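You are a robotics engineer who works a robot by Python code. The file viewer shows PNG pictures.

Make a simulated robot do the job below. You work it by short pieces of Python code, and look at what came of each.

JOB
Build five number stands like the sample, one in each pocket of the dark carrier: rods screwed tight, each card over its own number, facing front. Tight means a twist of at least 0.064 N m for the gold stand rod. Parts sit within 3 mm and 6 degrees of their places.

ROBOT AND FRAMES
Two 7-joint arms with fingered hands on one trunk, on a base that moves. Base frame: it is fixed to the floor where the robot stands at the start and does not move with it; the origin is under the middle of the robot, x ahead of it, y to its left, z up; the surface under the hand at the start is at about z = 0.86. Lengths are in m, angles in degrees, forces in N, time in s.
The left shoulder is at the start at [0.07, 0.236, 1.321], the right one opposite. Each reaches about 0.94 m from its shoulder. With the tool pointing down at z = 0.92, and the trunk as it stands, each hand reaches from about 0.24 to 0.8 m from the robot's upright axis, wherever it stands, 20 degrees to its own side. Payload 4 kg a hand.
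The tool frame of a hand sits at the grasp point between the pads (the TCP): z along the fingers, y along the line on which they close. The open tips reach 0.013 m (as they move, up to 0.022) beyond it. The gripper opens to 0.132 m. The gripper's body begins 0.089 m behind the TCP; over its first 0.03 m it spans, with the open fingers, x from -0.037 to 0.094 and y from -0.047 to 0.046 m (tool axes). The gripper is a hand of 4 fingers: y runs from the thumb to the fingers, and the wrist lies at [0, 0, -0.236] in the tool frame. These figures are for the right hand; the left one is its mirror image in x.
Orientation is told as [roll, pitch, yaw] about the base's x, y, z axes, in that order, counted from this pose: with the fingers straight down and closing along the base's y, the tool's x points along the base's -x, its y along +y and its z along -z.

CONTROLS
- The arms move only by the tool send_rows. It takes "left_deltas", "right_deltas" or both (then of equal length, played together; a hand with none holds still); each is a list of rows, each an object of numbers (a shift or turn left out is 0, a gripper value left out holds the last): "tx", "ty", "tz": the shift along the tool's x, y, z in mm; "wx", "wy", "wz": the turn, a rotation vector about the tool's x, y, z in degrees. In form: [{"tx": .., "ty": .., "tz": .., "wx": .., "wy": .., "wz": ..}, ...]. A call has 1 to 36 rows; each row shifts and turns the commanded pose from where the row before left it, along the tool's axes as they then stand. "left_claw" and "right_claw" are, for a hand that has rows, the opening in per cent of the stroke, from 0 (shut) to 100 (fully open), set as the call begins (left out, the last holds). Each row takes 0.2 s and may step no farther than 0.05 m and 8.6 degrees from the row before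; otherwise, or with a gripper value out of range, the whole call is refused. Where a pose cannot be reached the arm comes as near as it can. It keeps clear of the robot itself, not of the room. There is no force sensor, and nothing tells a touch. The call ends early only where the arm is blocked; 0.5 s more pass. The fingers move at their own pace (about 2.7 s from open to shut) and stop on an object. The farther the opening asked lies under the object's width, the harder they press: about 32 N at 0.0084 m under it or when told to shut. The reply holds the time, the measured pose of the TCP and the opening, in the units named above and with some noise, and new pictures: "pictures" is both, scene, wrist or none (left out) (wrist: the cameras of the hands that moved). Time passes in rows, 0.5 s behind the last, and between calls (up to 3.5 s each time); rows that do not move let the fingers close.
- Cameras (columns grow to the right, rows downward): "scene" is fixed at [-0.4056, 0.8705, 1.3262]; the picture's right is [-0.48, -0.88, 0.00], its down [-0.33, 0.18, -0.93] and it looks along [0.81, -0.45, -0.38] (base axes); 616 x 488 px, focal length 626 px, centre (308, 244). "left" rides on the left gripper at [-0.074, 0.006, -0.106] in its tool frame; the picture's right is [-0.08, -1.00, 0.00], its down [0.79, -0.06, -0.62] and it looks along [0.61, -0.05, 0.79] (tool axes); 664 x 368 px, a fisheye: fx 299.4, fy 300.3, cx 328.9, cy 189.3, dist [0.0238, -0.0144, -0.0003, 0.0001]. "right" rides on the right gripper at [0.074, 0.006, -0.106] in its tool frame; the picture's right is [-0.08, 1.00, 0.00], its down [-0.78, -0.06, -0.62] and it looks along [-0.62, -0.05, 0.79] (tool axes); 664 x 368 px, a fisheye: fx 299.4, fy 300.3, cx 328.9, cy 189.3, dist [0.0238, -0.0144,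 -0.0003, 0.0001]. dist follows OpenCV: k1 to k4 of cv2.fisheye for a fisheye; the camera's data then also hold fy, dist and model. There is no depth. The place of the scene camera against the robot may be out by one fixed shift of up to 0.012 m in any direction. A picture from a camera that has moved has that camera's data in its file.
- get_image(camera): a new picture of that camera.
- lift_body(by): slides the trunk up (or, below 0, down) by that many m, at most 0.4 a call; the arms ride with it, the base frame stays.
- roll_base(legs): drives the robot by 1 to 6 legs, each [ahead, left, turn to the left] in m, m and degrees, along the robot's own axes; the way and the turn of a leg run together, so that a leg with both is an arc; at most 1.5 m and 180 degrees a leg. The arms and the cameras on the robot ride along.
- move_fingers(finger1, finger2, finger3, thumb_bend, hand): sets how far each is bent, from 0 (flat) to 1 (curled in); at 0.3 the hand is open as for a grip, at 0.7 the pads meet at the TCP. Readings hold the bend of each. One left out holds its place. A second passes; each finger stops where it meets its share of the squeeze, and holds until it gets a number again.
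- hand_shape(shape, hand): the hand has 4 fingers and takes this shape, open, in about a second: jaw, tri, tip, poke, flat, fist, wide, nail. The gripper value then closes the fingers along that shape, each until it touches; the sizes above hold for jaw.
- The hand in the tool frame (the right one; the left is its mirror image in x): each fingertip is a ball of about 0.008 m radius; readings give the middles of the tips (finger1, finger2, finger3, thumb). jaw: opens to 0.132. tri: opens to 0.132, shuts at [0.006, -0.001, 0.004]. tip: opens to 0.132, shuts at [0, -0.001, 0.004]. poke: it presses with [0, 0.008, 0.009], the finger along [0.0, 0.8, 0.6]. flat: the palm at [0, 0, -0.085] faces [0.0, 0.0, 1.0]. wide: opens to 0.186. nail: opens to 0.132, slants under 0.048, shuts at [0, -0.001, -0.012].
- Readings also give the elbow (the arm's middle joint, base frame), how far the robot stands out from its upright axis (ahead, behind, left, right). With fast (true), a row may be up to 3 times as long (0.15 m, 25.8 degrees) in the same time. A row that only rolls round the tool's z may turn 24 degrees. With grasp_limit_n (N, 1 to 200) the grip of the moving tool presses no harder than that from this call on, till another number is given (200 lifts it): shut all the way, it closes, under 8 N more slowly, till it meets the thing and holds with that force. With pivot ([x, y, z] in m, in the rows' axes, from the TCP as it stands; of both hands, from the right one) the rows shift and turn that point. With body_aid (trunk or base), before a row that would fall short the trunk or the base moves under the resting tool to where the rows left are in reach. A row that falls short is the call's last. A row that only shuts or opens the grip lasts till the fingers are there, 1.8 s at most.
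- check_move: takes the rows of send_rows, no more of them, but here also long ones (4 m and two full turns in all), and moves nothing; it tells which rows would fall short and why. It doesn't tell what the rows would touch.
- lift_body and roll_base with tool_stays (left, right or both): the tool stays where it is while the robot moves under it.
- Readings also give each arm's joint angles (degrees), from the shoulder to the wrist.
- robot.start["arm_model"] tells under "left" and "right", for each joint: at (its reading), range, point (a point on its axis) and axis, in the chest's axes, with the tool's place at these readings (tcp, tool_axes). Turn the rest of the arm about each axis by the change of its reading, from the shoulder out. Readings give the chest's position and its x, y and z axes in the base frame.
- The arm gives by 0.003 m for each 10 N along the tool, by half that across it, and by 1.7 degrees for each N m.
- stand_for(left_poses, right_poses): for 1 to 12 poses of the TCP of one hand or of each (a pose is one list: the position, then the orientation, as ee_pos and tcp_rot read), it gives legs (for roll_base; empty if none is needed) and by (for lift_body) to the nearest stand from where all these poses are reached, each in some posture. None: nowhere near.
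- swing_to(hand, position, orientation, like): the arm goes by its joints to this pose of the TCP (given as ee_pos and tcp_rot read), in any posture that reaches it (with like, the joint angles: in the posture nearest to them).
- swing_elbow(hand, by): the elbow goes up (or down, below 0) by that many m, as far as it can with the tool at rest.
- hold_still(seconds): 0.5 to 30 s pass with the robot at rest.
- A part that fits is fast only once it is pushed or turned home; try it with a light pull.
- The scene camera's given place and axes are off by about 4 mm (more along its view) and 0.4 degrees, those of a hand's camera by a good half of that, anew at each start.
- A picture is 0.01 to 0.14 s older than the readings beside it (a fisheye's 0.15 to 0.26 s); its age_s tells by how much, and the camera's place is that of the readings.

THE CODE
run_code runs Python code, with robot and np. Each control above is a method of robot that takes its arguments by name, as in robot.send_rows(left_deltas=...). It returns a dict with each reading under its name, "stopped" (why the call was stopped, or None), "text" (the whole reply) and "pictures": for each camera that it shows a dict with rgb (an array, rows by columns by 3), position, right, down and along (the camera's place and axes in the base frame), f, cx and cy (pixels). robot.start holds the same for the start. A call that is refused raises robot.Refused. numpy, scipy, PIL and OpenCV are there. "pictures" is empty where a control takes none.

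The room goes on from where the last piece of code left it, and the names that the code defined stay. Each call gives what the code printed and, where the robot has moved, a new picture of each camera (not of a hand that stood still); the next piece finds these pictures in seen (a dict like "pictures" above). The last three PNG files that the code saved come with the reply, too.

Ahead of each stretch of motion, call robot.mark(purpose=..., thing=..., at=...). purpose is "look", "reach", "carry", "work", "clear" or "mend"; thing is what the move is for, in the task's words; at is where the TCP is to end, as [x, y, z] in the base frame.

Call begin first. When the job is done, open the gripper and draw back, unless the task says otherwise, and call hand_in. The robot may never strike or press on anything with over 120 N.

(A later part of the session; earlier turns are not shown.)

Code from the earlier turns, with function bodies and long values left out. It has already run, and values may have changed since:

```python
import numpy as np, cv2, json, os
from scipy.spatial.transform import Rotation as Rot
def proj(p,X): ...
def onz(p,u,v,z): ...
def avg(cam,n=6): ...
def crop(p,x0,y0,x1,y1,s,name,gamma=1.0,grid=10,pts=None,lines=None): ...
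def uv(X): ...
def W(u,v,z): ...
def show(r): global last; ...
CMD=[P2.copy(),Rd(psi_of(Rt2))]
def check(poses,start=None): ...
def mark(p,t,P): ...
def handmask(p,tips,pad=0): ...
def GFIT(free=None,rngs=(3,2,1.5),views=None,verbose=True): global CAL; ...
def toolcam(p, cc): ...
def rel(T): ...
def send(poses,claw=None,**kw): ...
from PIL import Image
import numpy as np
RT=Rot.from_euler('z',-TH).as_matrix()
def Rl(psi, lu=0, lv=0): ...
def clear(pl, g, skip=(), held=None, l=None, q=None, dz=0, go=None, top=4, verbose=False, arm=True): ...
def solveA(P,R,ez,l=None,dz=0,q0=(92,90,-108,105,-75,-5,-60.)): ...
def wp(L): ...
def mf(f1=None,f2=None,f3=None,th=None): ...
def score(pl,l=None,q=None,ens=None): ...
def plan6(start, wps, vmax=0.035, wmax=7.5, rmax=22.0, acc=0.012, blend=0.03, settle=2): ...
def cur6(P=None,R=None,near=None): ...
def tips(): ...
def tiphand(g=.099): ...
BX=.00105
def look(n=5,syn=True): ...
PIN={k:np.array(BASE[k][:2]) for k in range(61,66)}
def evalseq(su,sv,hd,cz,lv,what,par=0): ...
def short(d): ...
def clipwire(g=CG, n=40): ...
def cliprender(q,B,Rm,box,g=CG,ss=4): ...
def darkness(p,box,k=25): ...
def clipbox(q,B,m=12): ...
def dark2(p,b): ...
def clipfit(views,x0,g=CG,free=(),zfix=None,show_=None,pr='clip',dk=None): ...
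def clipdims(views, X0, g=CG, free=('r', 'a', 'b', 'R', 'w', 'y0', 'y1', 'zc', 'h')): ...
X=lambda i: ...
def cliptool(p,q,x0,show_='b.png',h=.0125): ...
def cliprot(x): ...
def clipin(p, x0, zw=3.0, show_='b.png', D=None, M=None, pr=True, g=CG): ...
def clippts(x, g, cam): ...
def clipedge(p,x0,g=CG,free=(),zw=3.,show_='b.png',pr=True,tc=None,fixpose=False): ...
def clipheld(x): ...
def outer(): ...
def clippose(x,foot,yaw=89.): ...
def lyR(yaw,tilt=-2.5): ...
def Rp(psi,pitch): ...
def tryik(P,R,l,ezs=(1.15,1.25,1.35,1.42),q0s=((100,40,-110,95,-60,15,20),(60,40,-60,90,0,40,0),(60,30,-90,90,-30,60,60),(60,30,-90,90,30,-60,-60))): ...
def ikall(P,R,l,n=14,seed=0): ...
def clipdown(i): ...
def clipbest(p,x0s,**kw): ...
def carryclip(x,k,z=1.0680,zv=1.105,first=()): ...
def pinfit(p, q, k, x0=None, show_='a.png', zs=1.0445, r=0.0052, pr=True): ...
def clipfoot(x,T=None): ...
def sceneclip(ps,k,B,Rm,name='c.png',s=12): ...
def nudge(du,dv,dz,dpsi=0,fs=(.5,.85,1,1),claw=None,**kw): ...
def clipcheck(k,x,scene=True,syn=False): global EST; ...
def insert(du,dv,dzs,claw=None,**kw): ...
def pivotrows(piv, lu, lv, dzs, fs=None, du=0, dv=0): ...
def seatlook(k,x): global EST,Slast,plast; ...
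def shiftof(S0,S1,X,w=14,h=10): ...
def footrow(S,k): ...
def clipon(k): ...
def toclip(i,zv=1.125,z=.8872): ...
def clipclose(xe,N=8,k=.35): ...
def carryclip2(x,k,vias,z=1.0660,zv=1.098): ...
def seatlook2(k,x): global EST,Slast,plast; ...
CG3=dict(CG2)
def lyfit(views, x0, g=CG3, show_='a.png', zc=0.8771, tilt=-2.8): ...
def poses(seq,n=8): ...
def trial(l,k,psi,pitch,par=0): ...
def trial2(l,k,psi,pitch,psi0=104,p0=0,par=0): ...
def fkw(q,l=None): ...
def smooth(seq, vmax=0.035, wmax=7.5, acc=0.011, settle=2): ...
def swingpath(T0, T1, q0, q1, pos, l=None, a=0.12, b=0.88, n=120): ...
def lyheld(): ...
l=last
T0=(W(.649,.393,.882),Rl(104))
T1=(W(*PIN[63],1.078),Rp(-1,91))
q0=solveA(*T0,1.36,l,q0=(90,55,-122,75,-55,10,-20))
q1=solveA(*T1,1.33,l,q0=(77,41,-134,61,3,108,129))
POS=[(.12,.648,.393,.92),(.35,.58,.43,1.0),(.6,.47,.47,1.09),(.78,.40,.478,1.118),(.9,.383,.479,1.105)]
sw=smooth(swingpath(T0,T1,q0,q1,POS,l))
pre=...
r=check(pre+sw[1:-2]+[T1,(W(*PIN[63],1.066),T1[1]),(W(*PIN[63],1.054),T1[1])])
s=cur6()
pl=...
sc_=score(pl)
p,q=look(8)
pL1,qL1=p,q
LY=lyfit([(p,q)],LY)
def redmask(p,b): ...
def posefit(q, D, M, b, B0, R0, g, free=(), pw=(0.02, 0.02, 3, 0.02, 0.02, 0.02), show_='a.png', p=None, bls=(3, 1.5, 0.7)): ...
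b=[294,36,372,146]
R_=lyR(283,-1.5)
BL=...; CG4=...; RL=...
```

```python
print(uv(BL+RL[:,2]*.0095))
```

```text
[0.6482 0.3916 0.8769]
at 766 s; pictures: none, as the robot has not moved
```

```python
mf(.50,.60,.415,.605)
Rg=Rl(104.5);C=BL+RL[:,2]*.0095;Pg=np.r_[C[:2],.8830]-Rg@np.array([BX,.0003,0])
c=rel((Pg,Rg));s=cur6();e=cur6(*c);print(s,e)
pl=plan6(s,[(e[0],e[1],s[2]-.02,*e[3:]),tuple(e)],vmax=.018,acc=.007,blend=.01)
send(pl,grasp_limit_n=15);tips()
p,q=look(8);pL2,qL2=p,q
crop(p,240,40,440,230,6,'b.png',gamma=.6)
b=[288,40,380,200];M=~p['mask'][b[1]:b[3],b[0]:b[2]]
B2,R2_,_=posefit(q,redmask(p,b),M,b,BL,RL,CG4,pw=(.02,.02,.5,.5,.02,.1),p=p)
def intool(B,R,T=None,h=.0095):
    T=T or EST;A=T[1].T@R;print('  pinch point in tool',np.round(1000*T[1].T@(B+R[:,2]*h-T[0]),1),'axis',np.round(A[:,2],3),'bar',np.round(A[:,0],3));return T[1].T@(B-T[0]),A
intool(B2,R2_);print(cur6(*EST),cur6())
```

```text
t 766.9 stop None uvz [0.65   0.3916 0.935 ] rpy [ -0.3   0.2 104.3] gap 0.0989 q [89.9, 55.3, -124.0, 72.0, -57.1, 9.5, -37.6] chest 1.4121
  tips [[24.2, 86.2, 1.1], [-0.6, 25.5, 4.9], [-23.1, 90.5, -2.8], [-0.5, -25.1, 3.9]] [0.17, 0.6, 0.13, 0.6] fingers dt 1.3
[  0.6492   0.3918   0.9349 104.0749   0.1136  -0.0357] [  0.6477   0.3931   0.8833 104.3253  -0.2655   0.0816]
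t 769.0 stop None uvz [0.6474 0.3924 0.8838] rpy [  0.1  -0.2 104.3] gap 0.0916 q [82.5, 51.8, -123.5, 65.7, -51.4, 10.9, -38.1] chest 1.4121
  meas [0.6473 0.3936 0.8841] psi 104.24 meas-cmd mm [-0.5  0.5  0.9] deg(tool) [ 0.25 -0.11  0.08]
  rows 8 dt 2.1
  tips [[23.3, 78.0, 5.2], [-0.6, 25.5, 4.9], [-22.5, 69.8, 5.0], [-0.5, -25.1, 3.9]] [0.25, 0.6, 0.32, 0.6] fingers 0.0916
  foot [0.6466 0.4006 0.8774] axis [ 0.216 -0.976 -0.029] bar [ 0.97   0.218 -0.11 ] {} rms 0.091
  pinch point in tool [ 2.  -0.9  6.8] axis [0.999 0.031 0.025] bar [ 0.028 -0.994  0.109]
[  0.6473   0.393    0.884  104.2719  -0.0996   0.2077] [  0.6476   0.3931   0.8835 104.3093  -0.2158   0.1194]
at 769 s; pictures: scene, right, b.png, a.png
```

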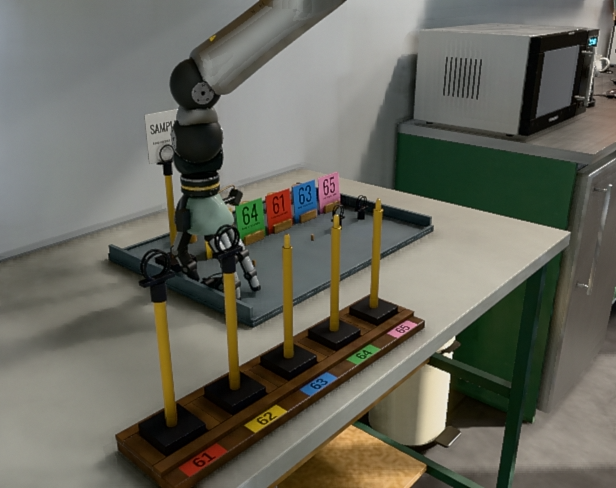

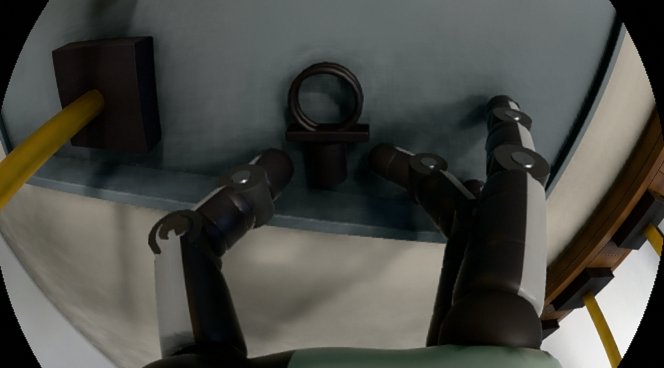

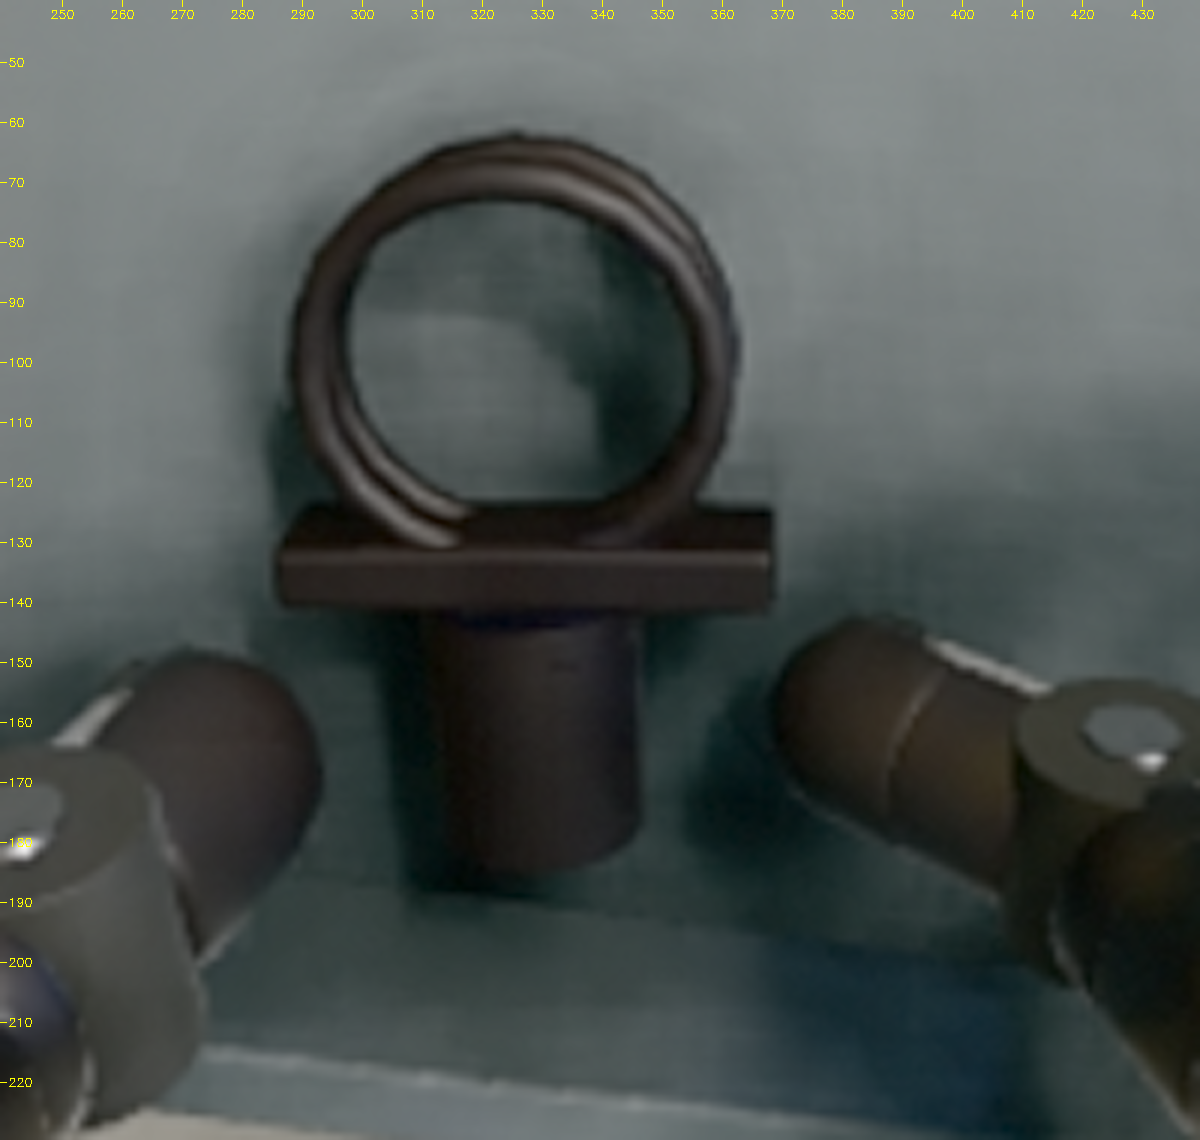

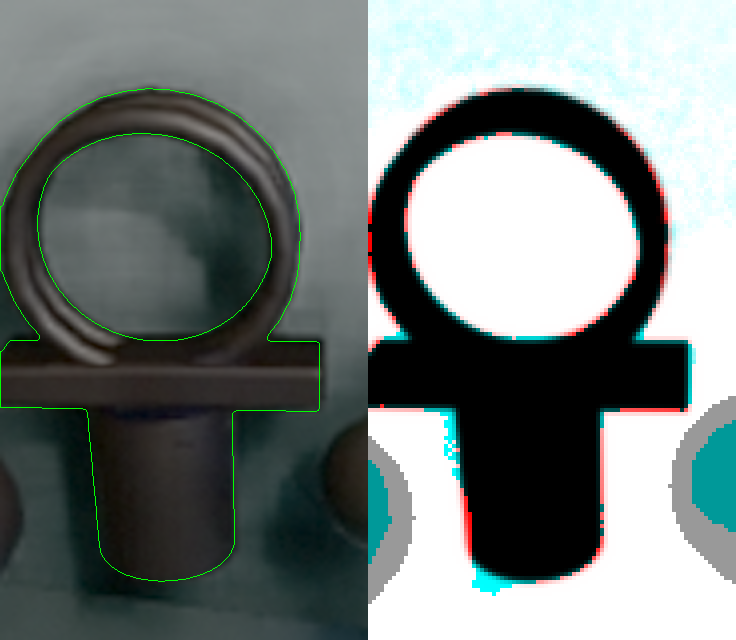

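```python
P,R=CMD[0]+CMD[1]@np.array([.0003,-.0006,.0010]),CMD[1].copy();send([(P,R)])
mf(None,.78,None,.685)
p,q=look(8);pL3,qL3=p,q
crop(p,240,40,440,230,6,'b.png',gamma=.6)
b=[280,40,380,200]
def fingermask(p,b,pad=1):
    tc=toolcam(p,CAL['right']);m=p['mask'].copy().astype(np.uint8);return ~(m[b[1]:b[3],b[0]:b[2]]>0)
B3,R3_,_=posefit(q,redmask(p,b),fingermask(p,b),b,B2,R2_,CG4,pw=(.02,.02,.5,.1,.02,.1),p=p);HB,HA=intool(B3,R3_);print(cur6(*EST),cur6())
```

```text
t 769.7 stop None uvz [0.6487 0.3936 0.8837] rpy [  0.1  -0.2 104.3] gap 0.0913 q [82.2, 51.6, -123.5, 65.1, -51.3, 11.2, -38.3] chest 1.4121
  meas [0.648  0.3933 0.8829] psi 104.27 meas-cmd mm [-0.3  0.4  0.4] deg(tool) [0.03 0.02 0.04]
  rows 1 dt 0.7
t 771.0 stop None uvz [0.6486 0.3936 0.8839] rpy [  0.1  -0.2 104.3] gap 0.0779 q [82.3, 51.6, -123.5, 65.2, -51.3, 11.2, -38.3] chest 1.4121
  tips [[23.3, 78.0, 5.2], [-0.5, 15.0, 2.8], [-23.0, 56.2, 6.0], [0.6, -12.2, 2.8]] [0.25, 0.67, 0.41, 0.68] fingers dt 1.3
  foot [0.6457 0.4004 0.877 ] axis [ 0.196 -0.98   0.031] bar [ 0.974  0.191 -0.121] {} rms 0.062
  pinch point in tool [2.1 1.2 6.2] axis [ 0.998  0.052 -0.033] bar [ 0.055 -0.991  0.119]
[  0.6483   0.3934   0.8835 104.2835  -0.1568   0.1359] [  0.6483   0.3931   0.8828 104.3016  -0.1981   0.1244]
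at 771 s; pictures: scene, right, b.png, a.png
```

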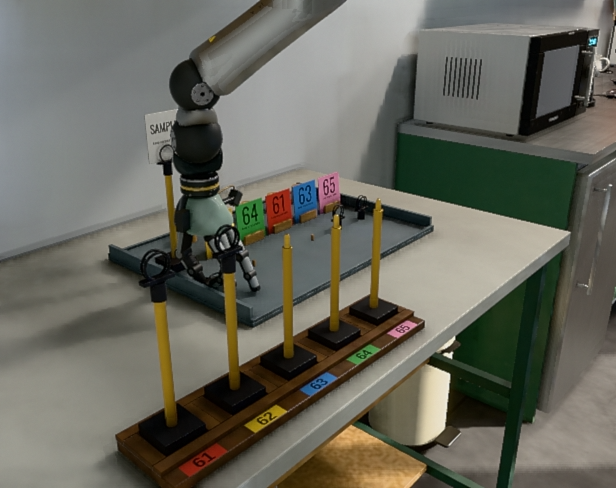

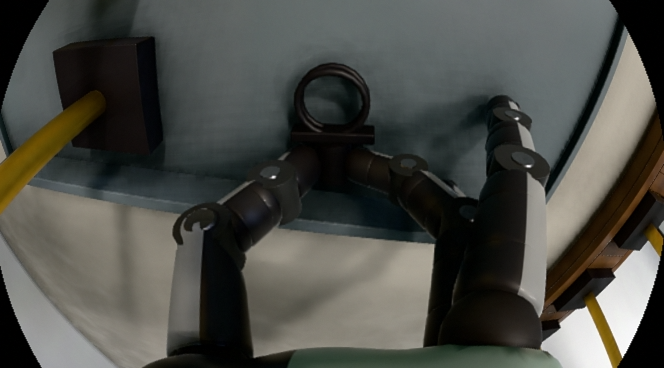

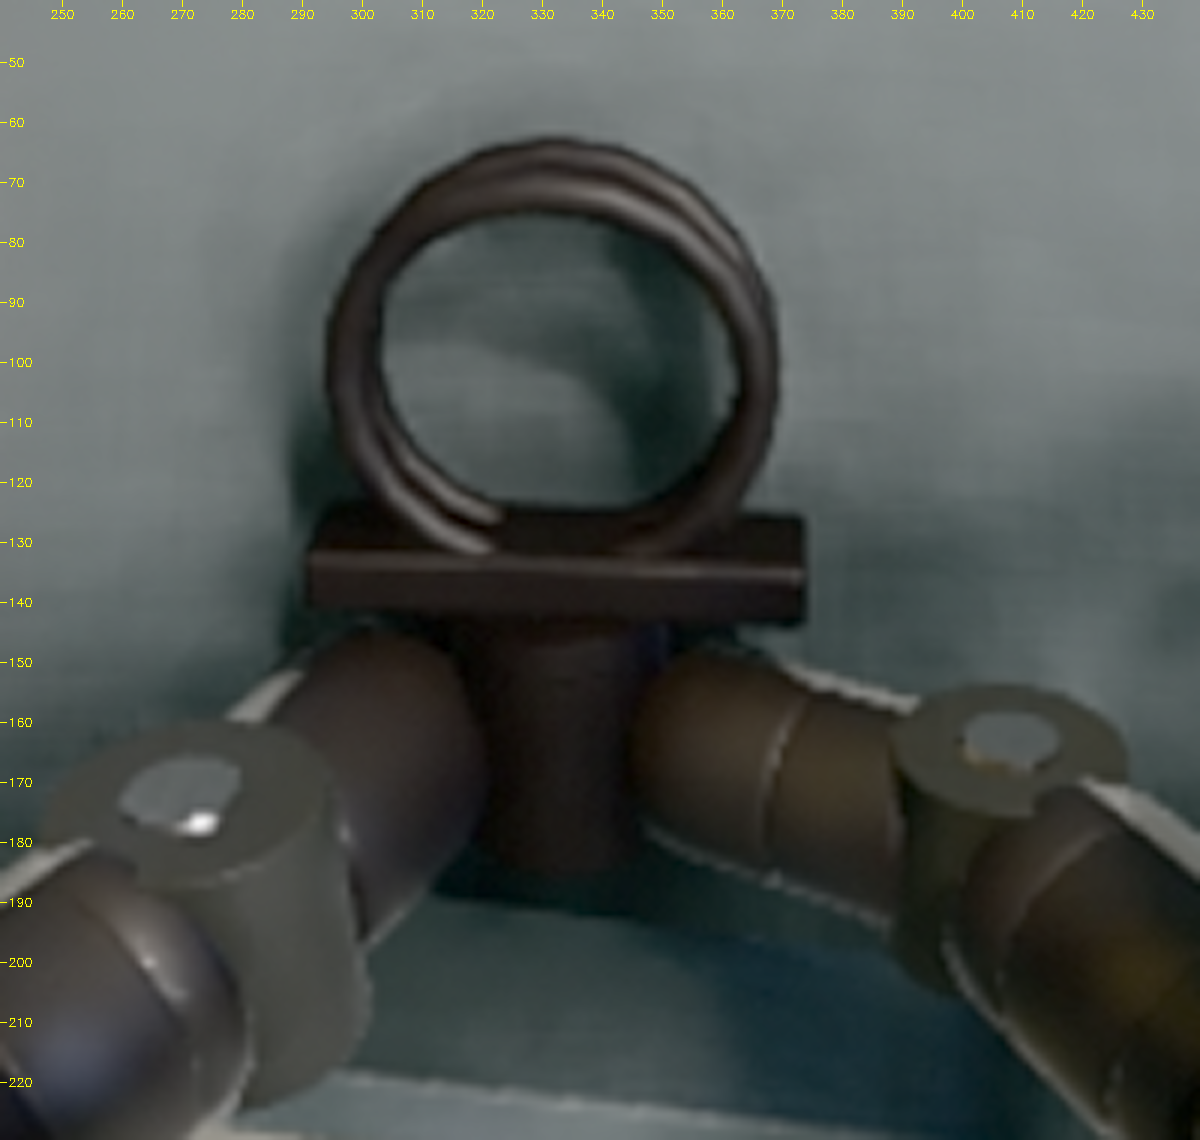

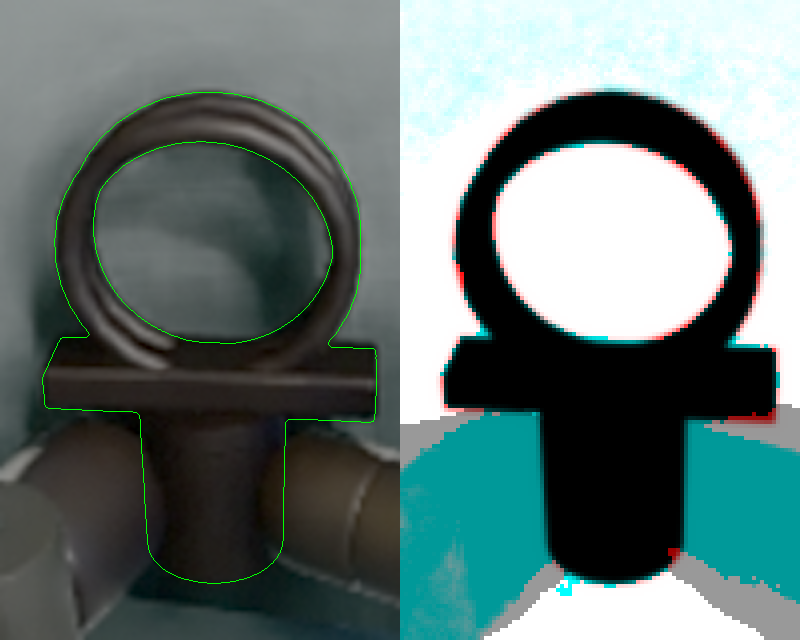

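```python
P,R=CMD[0].copy(),CMD[1].copy()
send([(P+[0,0,d],R) for d in(.003,.009,.016,.02)]);tips()
def lyin(HB,HA,show_='a.png'):
    p=avg('right',8);handmask(p,last['right_fingertips']);tc=toolcam(p,CAL['right']);b=[280,40,384,200]
    return p,tc,b
def heldfit(p,HB,HA,D=None,show_='a.png',zw=.5,b=(280,40,384,200)):
    tc=toolcam(p,CAL['right']);b=list(b);D=redmask(p,b) if D is None else D;M=fingermask(p,b)
    def pose(z):
        R=HA@Rot.from_rotvec(np.radians(2*z[3:6])).as_matrix();return HB+HA[:,2]*.01+z[:3]/1000-R[:,2]*.01,R
    z=np.zeros(6)
    for bl in(3,1.5,.7):
        f=lambda z:np.r_[cv2.GaussianBlur((cliprender(tc,*pose(z),b,CG4)-D)*M,(0,0),bl).ravel(),z*np.r_[.05,.05,zw,.1,.02,.1]]
        J=lambda z,h=.15:np.array([(f(z+h*e)-f(z-h*e))/(2*h) for e in np.eye(6)]).T
        for it in range(5): z=z-np.linalg.lstsq(J(z),f(z),rcond=None)[0]
    B,R=pose(z);print('  pinch point',np.round(1000*(B+R[:,2]*.0095),1),'axis',np.round(R[:,2],3),'bar',np.round(R[:,0],3),'rms',round(float(np.sqrt(np.mean(f(z)**2))),3))
    if show_:
        s=5;r=cliprender(tc,B,R,b,CG4);c=crop(p,*b,s,None,gamma=.55,grid=0);cs,_=cv2.findContours((cv2.resize(r,None,fx=s,fy=s,interpolation=cv2.INTER_CUBIC)>.5).astype(np.uint8),cv2.RETR_LIST,cv2.CHAIN_APPROX_NONE);cv2.drawContours(c,cs,-1,(0,255,0),1)
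        Image.fromarray(np.hstack([c,cv2.resize((np.dstack([1-D,1-r,1-r])*(.6+.4*M[...,None])*255).astype(np.uint8),None,fx=s,fy=s,interpolation=cv2.INTER_NEAREST)])).save(show_)
    return B,R
p,q=look(8);pL4=p;HB,HA=heldfit(p,HB,HA,show_='b.png')
if last['right_fingertips'][0][1]>.06: mf(.50,None,None,None)
p,q=look(8);pL5=p;HB,HA=heldfit(p,HB,HA)
```

```text
t 772.3 stop None uvz [0.6479 0.3933 0.9038] rpy [  0.1  -0.2 104.3] gap 0.0775 q [84.9, 53.3, -123.1, 68.0, -53.7, 10.3, -38.3] chest 1.4121
  meas [0.6483 0.3938 0.9034] psi 104.16 meas-cmd mm [0.  0.8 0.6] deg(tool) [ 0.06 -0.06  0.14]
  rows 4 dt 1.3
  tips [[23.3, 78.0, 5.2], [-0.5, 15.0, 2.8], [-23.0, 56.2, 6.0], [-0.4, -10.7, 2.2]] [0.25, 0.67, 0.41, 0.67] fingers 0.0775
  pinch point [1.8 2.3 6.2] axis [0.999 0.039 0.009] bar [ 0.039 -0.999  0.02 ] rms 0.062
t 773.6 stop None uvz [0.6477 0.3937 0.9038] rpy [  0.1  -0.2 104.3] gap 0.0763 q [84.9, 53.2, -123.1, 67.9, -53.7, 10.4, -38.2] chest 1.4121
  tips [[22.6, 74.9, 6.4], [-0.3, 5.3, -1.3], [-23.0, 56.2, 6.0], [0.1, -13.2, 5.1]] [0.28, 0.73, 0.41, 0.69] fingers dt 1.3
  pinch point [ 1.6 -0.3 25.2] axis [ 0.999 -0.01   0.035] bar [-0.004 -0.987 -0.163] rms 0.101
at 774 s; pictures: scene, right, b.png, a.png
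```

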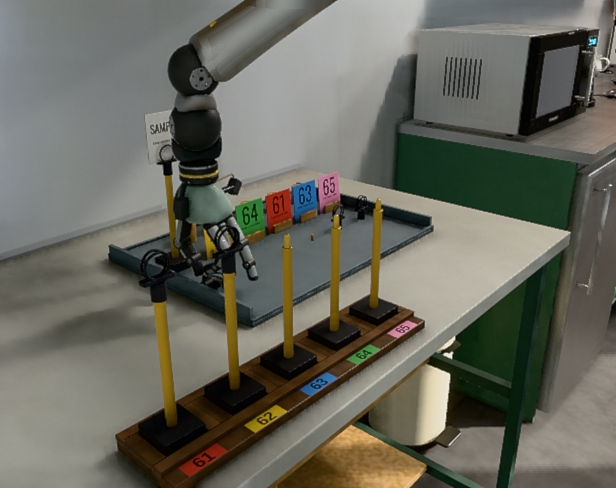

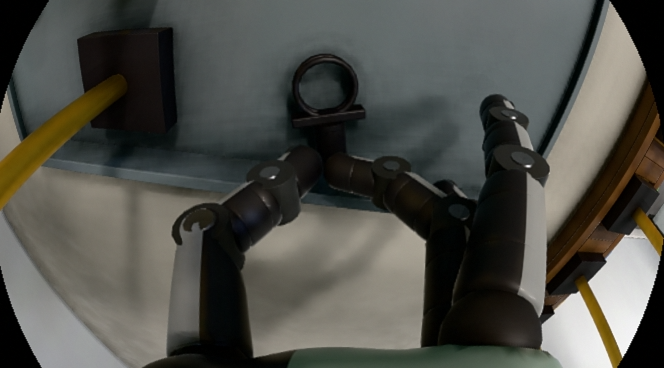

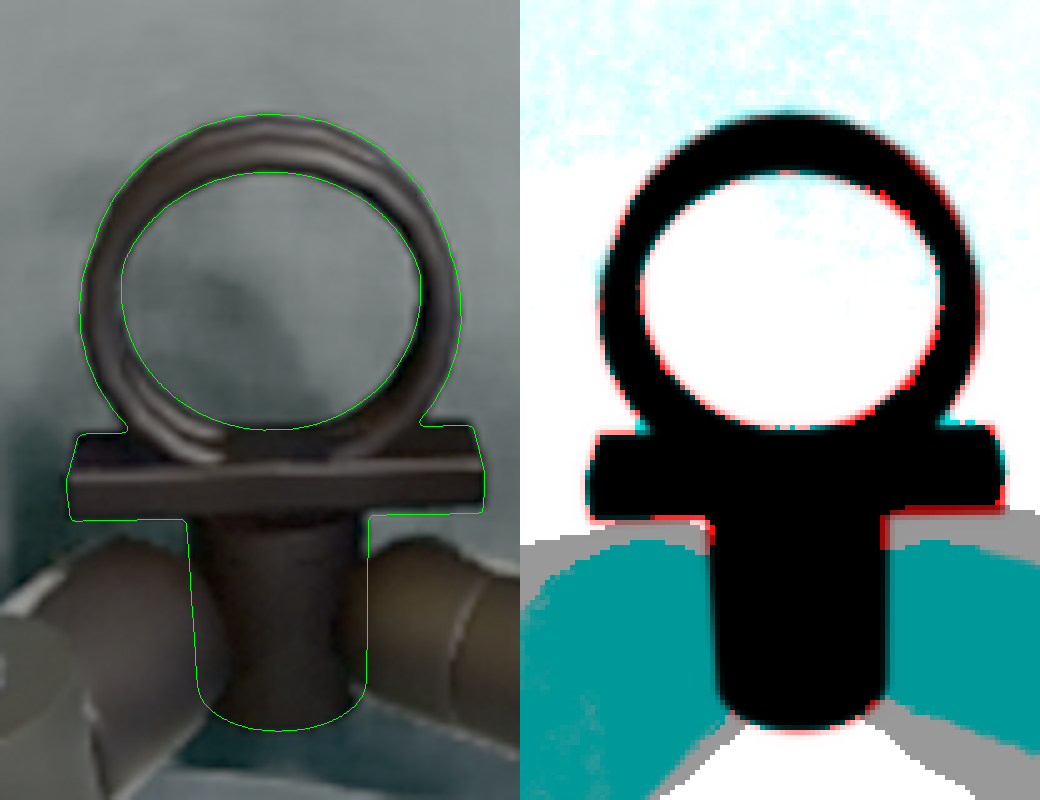

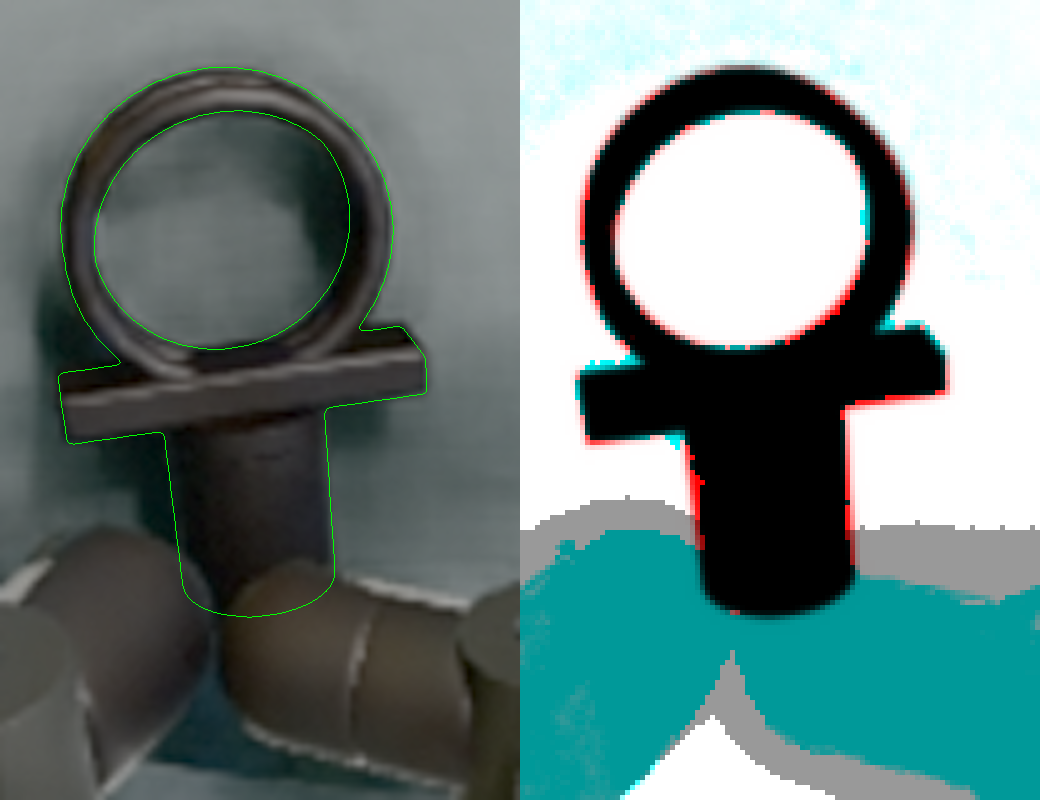

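```python
BL,RL=EST[0]+EST[1]@HB,EST[1]@HA
b=[280,40,384,200];BL,RL,_=posefit(q,redmask(p,b),fingermask(p,b),b,np.r_[BL[:2],.8773],RL,CG4,pw=(.02,.02,3,.1,.02,.1),p=p)
C=BL+RL[:,2]*.0218;a=RT@RL[:,2];psi=np.degrees(np.arctan2(a[1],a[0]))+180;print(uv(C),psi)
Rg=Rl(psi);Pg=np.r_[C[:2],.8830]-Rg@np.array([BX,-.0005,0]);mark('mend','clip',Pg)
c=rel((Pg+[0,0,.028],Rg));s=cur6();e=cur6(*c);pl=plan6(s,[tuple(e)],vmax=.01,acc=.006,settle=1)
clear(wp([tuple(e)]*2),.132,arm=False,top=3);clear([(Pg+[0,0,.01],Rg),(Pg,Rg)],.05,arm=False,top=3)
send(pl);show(robot.hand_shape(shape='jaw',hand='right'));tips()
```

```text
foot [0.646  0.4021 0.8772] axis [ 0.258 -0.966 -0.027] bar [0.956 0.251 0.151] {} rms 0.067
[0.6516 0.381  0.8766] 104.93225645373045
  gaps: traywallL 12 (thumb at [0.651 0.381 0.911]); s_base 14 (thumb at [0.651 0.381 0.911]); trayfloor 29 (thumb at [0.651 0.381 0.911]); shelf 301 (wrist at [0.651 0.381 0.911])
  gaps: trayfloor 1 (f1 at [0.651 0.382 0.883]); table 7 (f1 at [0.651 0.382 0.883]); traywallL 12 (f3 at [0.651 0.382 0.893]); shelf 319 (wrist at [0.651 0.382 0.893])
t 775.1 stop None uvz [0.6523 0.3805 0.9091] rpy [  0.2  -0.2 105.3] gap 0.0625 q [86.1, 55.0, -123.5, 69.0, -54.4, 10.4, -40.2] chest 1.4121
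  meas [0.6501 0.3815 0.9098] psi 105.19 meas-cmd mm [-1.   0.2 -0.8] deg(tool) [-0.11 -0.06 -0.22]
  rows 5 dt 1.5
t 776.0 stop None uvz [0.6522 0.3806 0.909 ] rpy [  0.2  -0.2 105.3] gap 0.1316 q [86.1, 55.0, -123.5, 69.0, -54.4, 10.4, -40.2] chest 1.4121
  tips [[23.1, 72.7, 4.7], [0.0, 70.4, 6.0], [-22.9, 73.8, 6.1], [-0.1, -72.0, 4.6]] [0.3, 0.32, 0.3, 0.32] jaw 0.1316
at 776 s; pictures: scene, right, a.png
```

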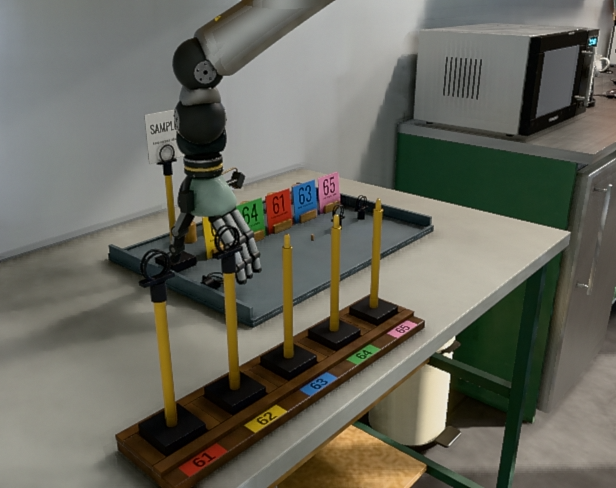

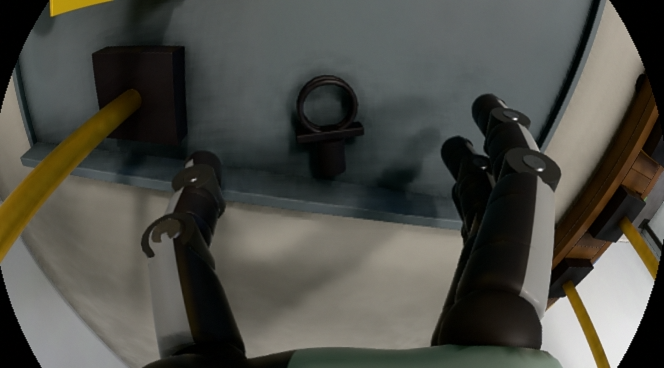

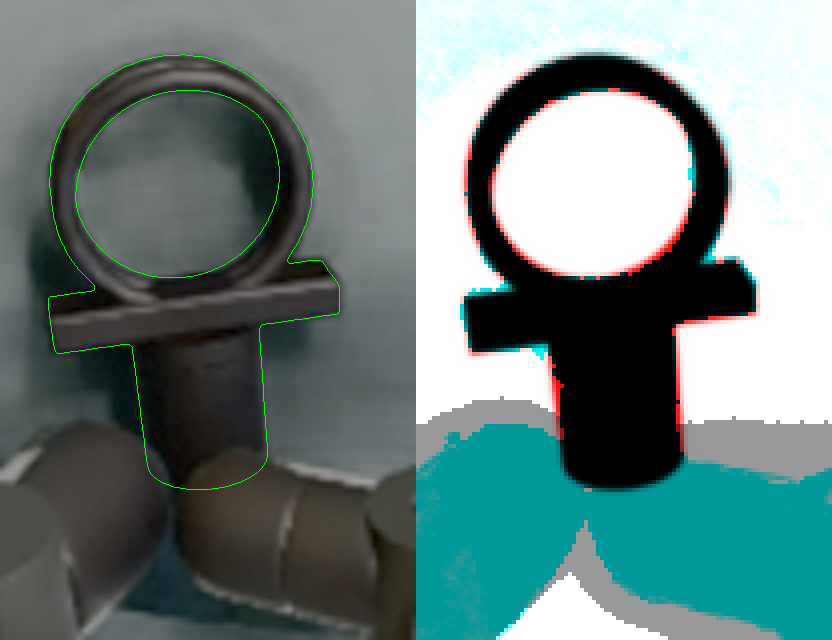

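```python
p,q=look(8);b=[284,60,376,190];BL,RL,_=posefit(q,redmask(p,b),fingermask(p,b),b,BL,RL,CG4,pw=(.02,.02,3,.1,.02,.1),p=p,show_=None)
C=BL+RL[:,2]*.0218;Pg=np.r_[C[:2],.8832]-Rg@np.array([BX,-.0005,0]);c=rel((Pg,Rg));P,R=CMD[0].copy(),CMD[1].copy();d=c[0]-P
send([(P+d*[min(1,3*f),min(1,3*f),f],c[1]) for f in(.02,.07,.17,.32,.5,.68,.83,.93,.985,1)],35);tips()
p,q=look(8);pL6,qL6=p,q;b=[280,70,384,226];B2,R2_,_=posefit(q,redmask(p,b),fingermask(p,b),b,BL,RL,CG4,pw=(.02,.02,.5,.1,.02,.1),p=p);HB,HA=intool(B2,R2_,h=.0218);print(cur6(*EST),cur6())
crop(p,240,60,440,240,6,'b.png',gamma=.6);print(proj(toolcam(p,CAL['right']),np.array(last['right_fingertips'])+[BX,0,0]))
```

```text
foot [0.6467 0.4013 0.8772] axis [ 0.25  -0.968 -0.026] bar [0.958 0.243 0.151] {} rms 0.087
t 778.5 stop None uvz [0.651  0.3795 0.8856] rpy [ -0.1   0.5 104.8] gap 0.0439 q [82.4, 52.8, -123.3, 65.6, -51.9, 10.6, -39.8] chest 1.4121
  meas [0.6516 0.3808 0.8851] psi 104.55 meas-cmd mm [ 0.2 -0.5  1.1] deg(tool) [-0.04  0.26  0.18]
  rows 10 dt 2.5
  tips [[23.2, 29.7, 4.8], [0.0, 28.9, 4.7], [-23.1, 29.3, 5.6], [0.3, -30.9, 3.3]] [0.57, 0.57, 0.57, 0.56] jaw 0.0439
  foot [0.6463 0.4003 0.8782] axis [ 0.25  -0.968 -0.017] bar [0.957 0.244 0.154] {} rms 0.112
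  pinch point in tool [ 1.  -0.2  7.6] axis [1.    0.004 0.025] bar [ 0.008 -0.988 -0.153]
[  0.6513   0.3802   0.8854 104.6764   0.1865  -0.3936] [  0.6514   0.3809   0.8845 104.7191   0.144   -0.1649]
[[398.8162 109.9591]
 [394.7169 157.924 ]
 [392.5913 196.3405]
 [262.4435 167.434 ]]
at 778 s; pictures: scene, right, a.png, b.png
```

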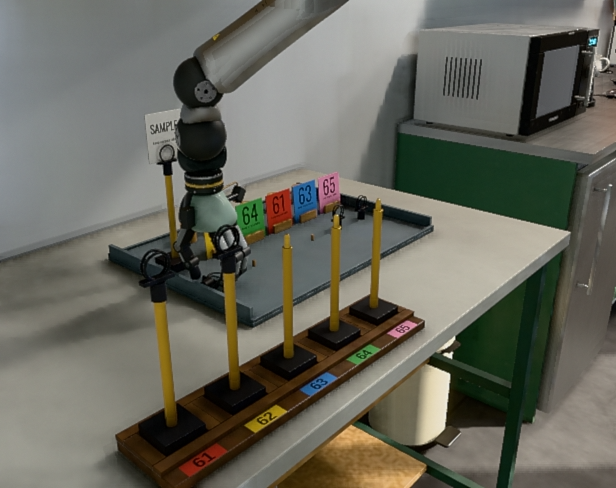

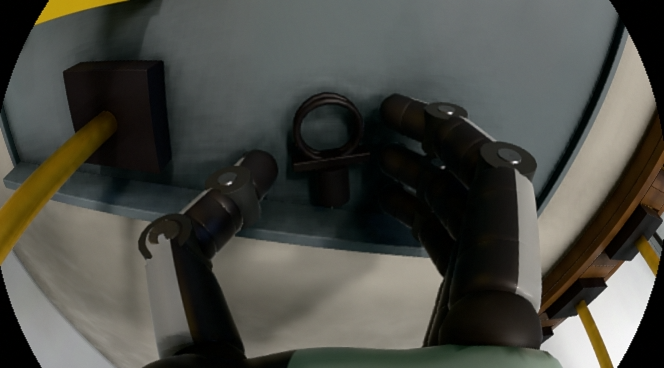

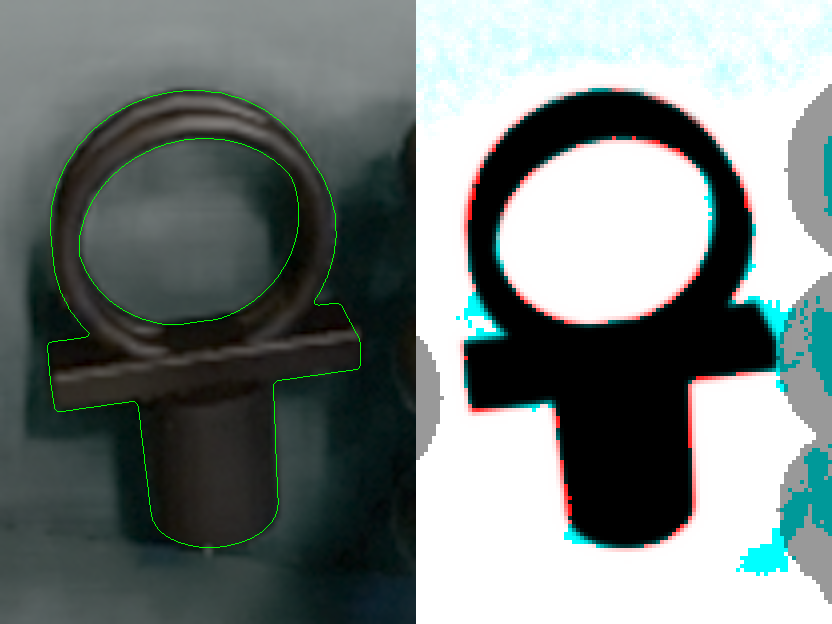

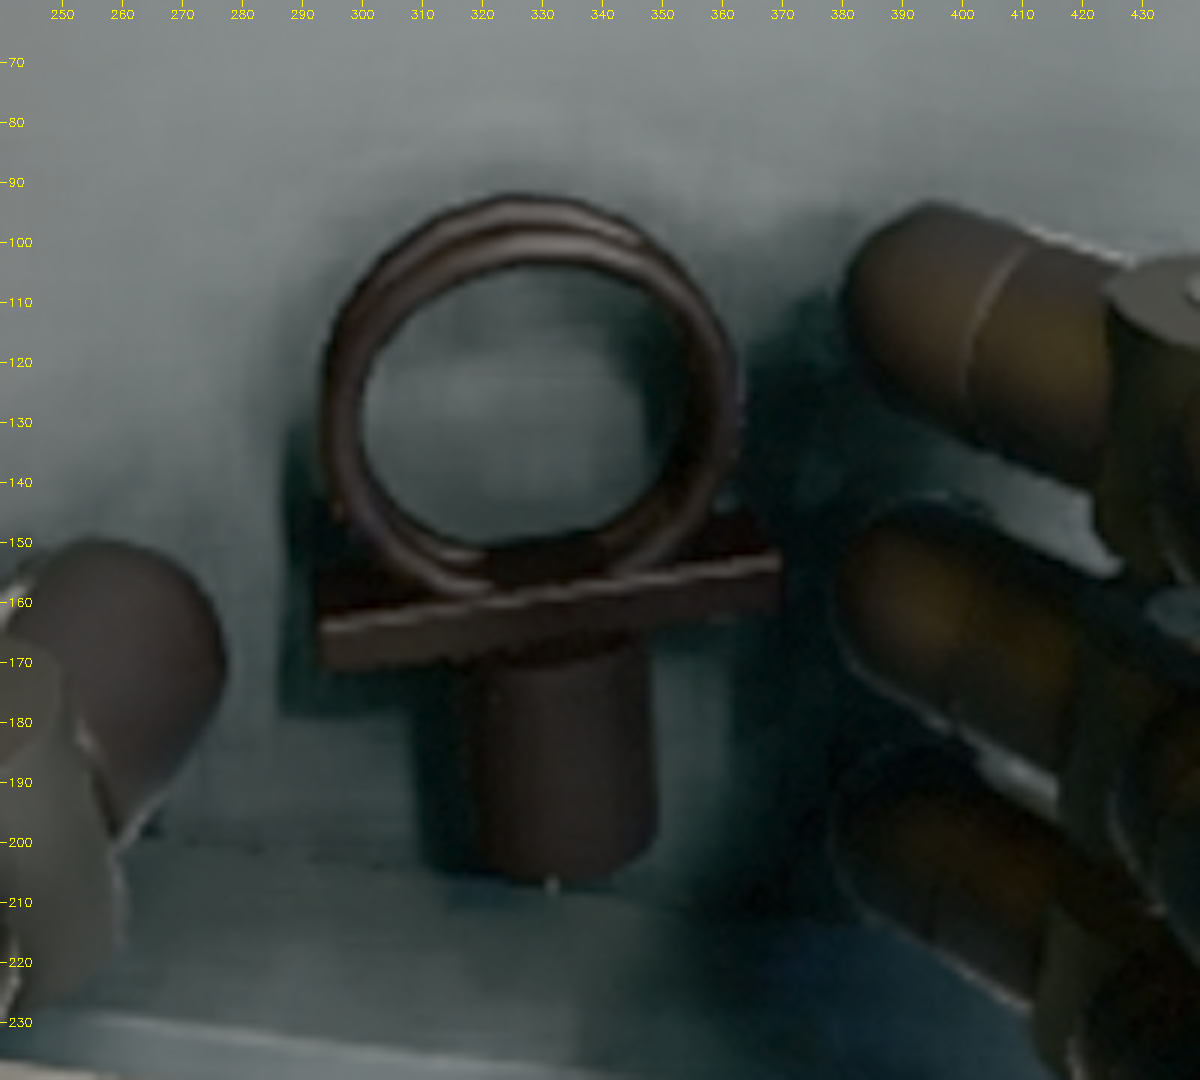

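```python
P,R=CMD[0]+[0,0,-.0011],CMD[1].copy();send([(P,R)]*3,22,grasp_limit_n=6);tips()
def held2(HB,HA,**kw):
    global plast
    p,q=look(8);plast=p;B,R=heldfit(p,HB,HA,b=(276,70,388,226),**kw);print('  bar centre',np.round(1000*(B+R[:,2]*.0218),1),'ends z',np.round(1000*(B+R[:,2]*.0218+np.outer([1,-1],R[:,0])*.0173)[:,2],1),'(thumb, finger)');return B,R
HB,HA=held2(HB,HA);crop(plast,240,60,440,240,6,'b.png',gamma=.6);print(cur6(*EST),cur6())
```

```text
t 779.6 stop None uvz [0.6505 0.3801 0.8842] rpy [ -0.1   0.5 104.8] gap 0.0323 q [82.2, 52.7, -123.3, 65.4, -51.8, 10.6, -39.8] chest 1.4121
  meas [0.6519 0.3806 0.8841] psi 104.73 meas-cmd mm [ 0.5 -0.3  0.7] deg(tool) [-0.1   0.23 -0.01]
  rows 3 dt 1.1
  tips [[22.3, 21.5, 5.1], [-0.2, 26.1, 5.3], [-23.5, 21.4, 4.9], [-0.1, -24.0, 3.1]] [0.62, 0.59, 0.62, 0.6] jaw 0.0323
  pinch point [-10.5  -0.2   4.7] axis [ 1.     0.024 -0.016] bar [ 0.02  -0.982 -0.186] rms 0.126
  bar centre [1.8 0.1 4.5] ends z [1.3 7.7] (thumb, finger)
[  0.6512   0.3804   0.8841 104.7653   0.1623  -0.4335] [  0.6513   0.3808   0.8836 104.733    0.1494  -0.2455]
at 780 s; pictures: scene, right, a.png, b.png
```

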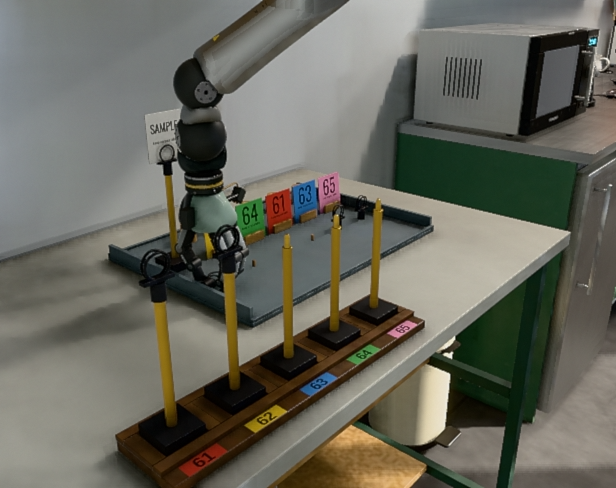

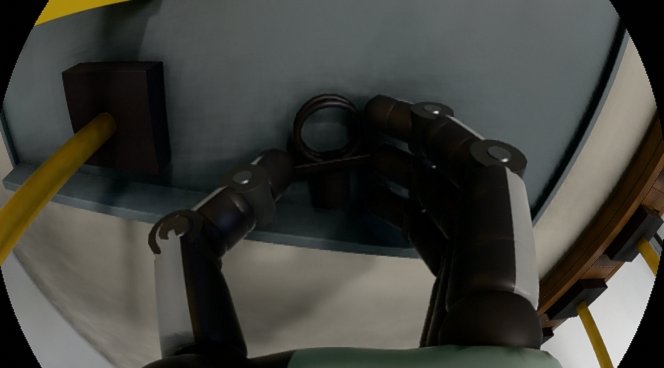

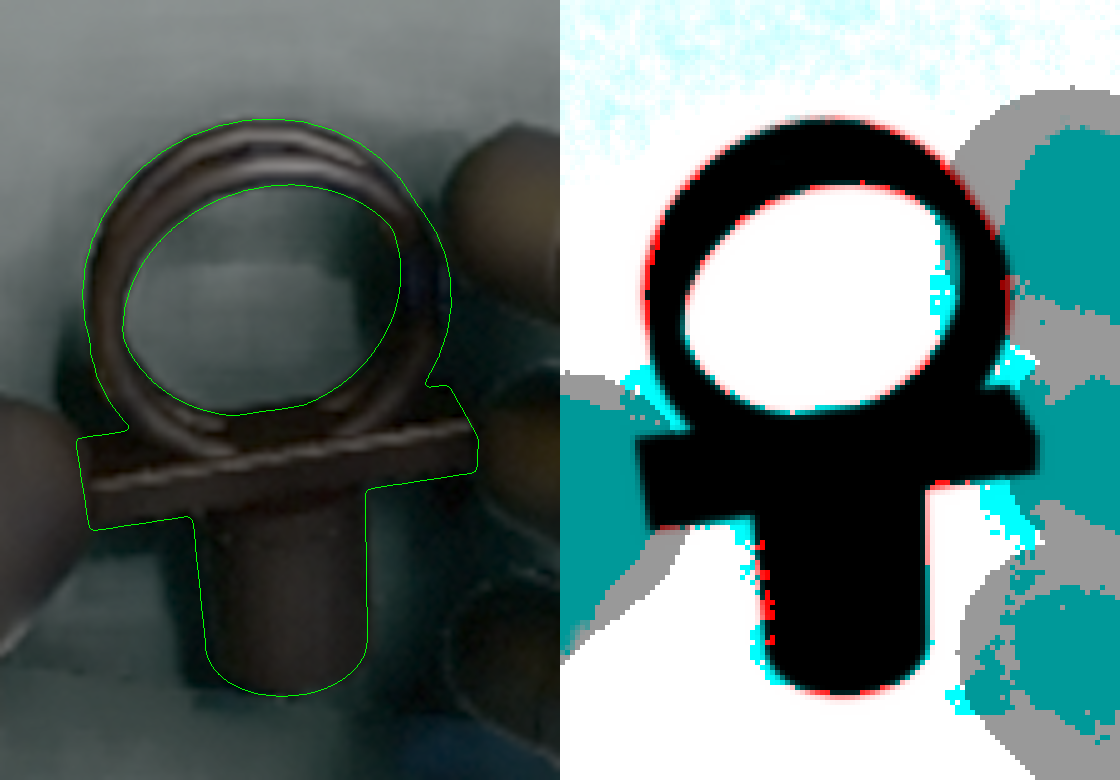

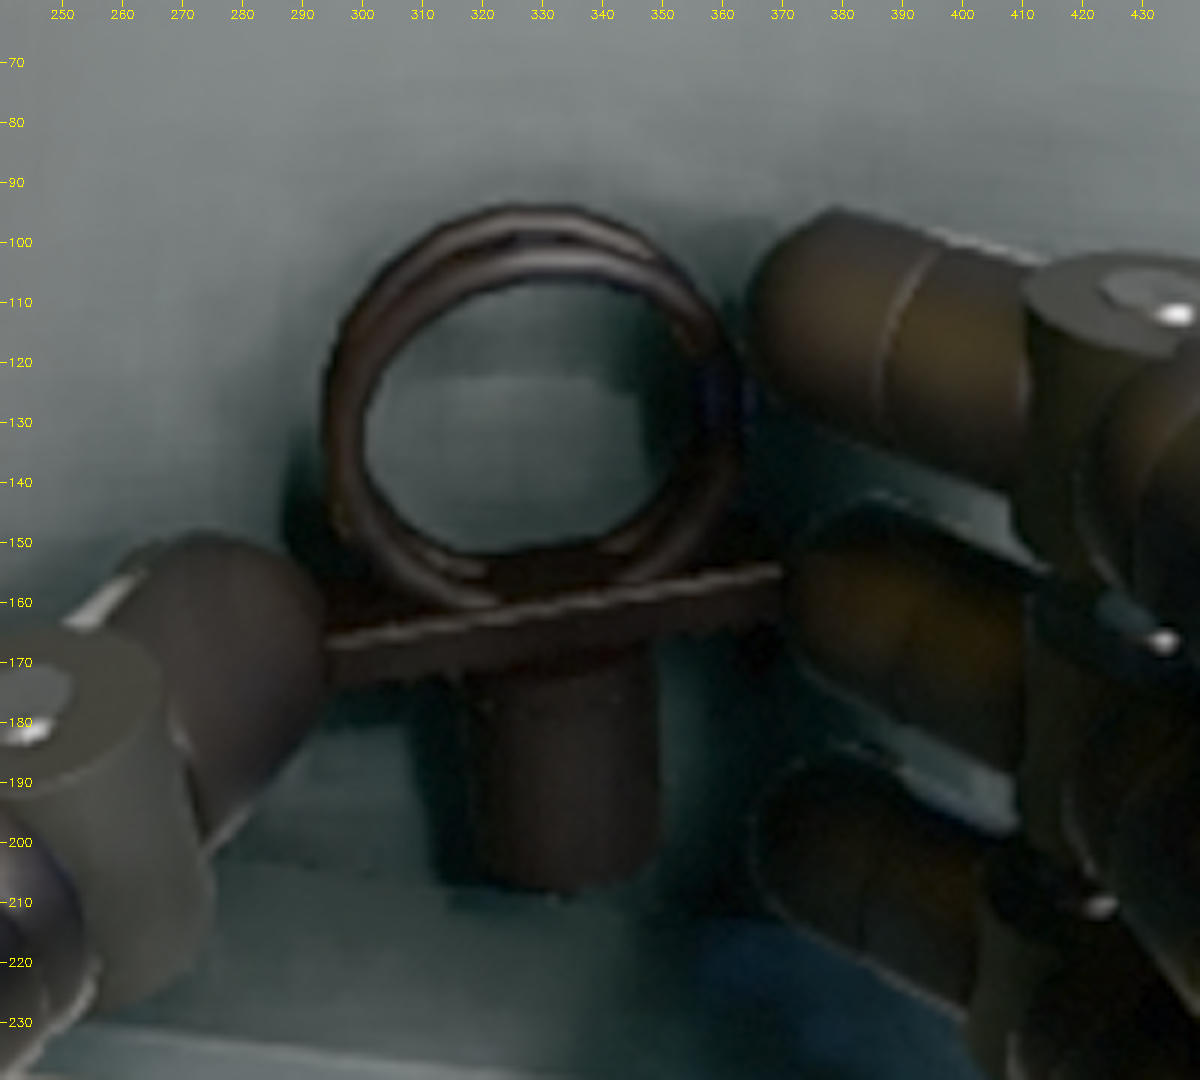

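```python
P,R=CMD[0].copy(),CMD[1].copy()
send([(P+[0,0,d],R) for d in(0,.001,.003,.006,.009,.012,.013,.013)]);tips()
HB,HA=held2(HB+[0,0,.002],HA);crop(plast,240,60,440,240,6,'b.png',gamma=.6);pL7=plast
```

```text
t 781.4 stop None uvz [0.6511 0.3813 0.8963] rpy [ -0.1   0.5 104.8] gap 0.028 q [84.9, 53.3, -125.2, 67.4, -52.2, 10.9, -38.8] chest 1.4126
  meas [0.6507 0.3821 0.8954] psi 104.82 meas-cmd mm [-0.7  1.3 -1.2] deg(tool) [-0.01  0.06 -0.08]
  rows 8 dt 1.8
  tips [[23.1, 21.2, 5.1], [-0.4, 21.6, 5.8], [-23.3, 20.8, 4.5], [-0.2, -23.2, 2.9]] [0.62, 0.61, 0.62, 0.62] jaw 0.028
  pinch point [-11.8   2.3  11.2] axis [ 0.999  0.015 -0.043] bar [-0.002 -0.934 -0.356] rms 0.095
  bar centre [ 0.5  2.4 10.7] ends z [ 4.5 16.8] (thumb, finger)
at 781 s; pictures: scene, right, a.png, b.png
```

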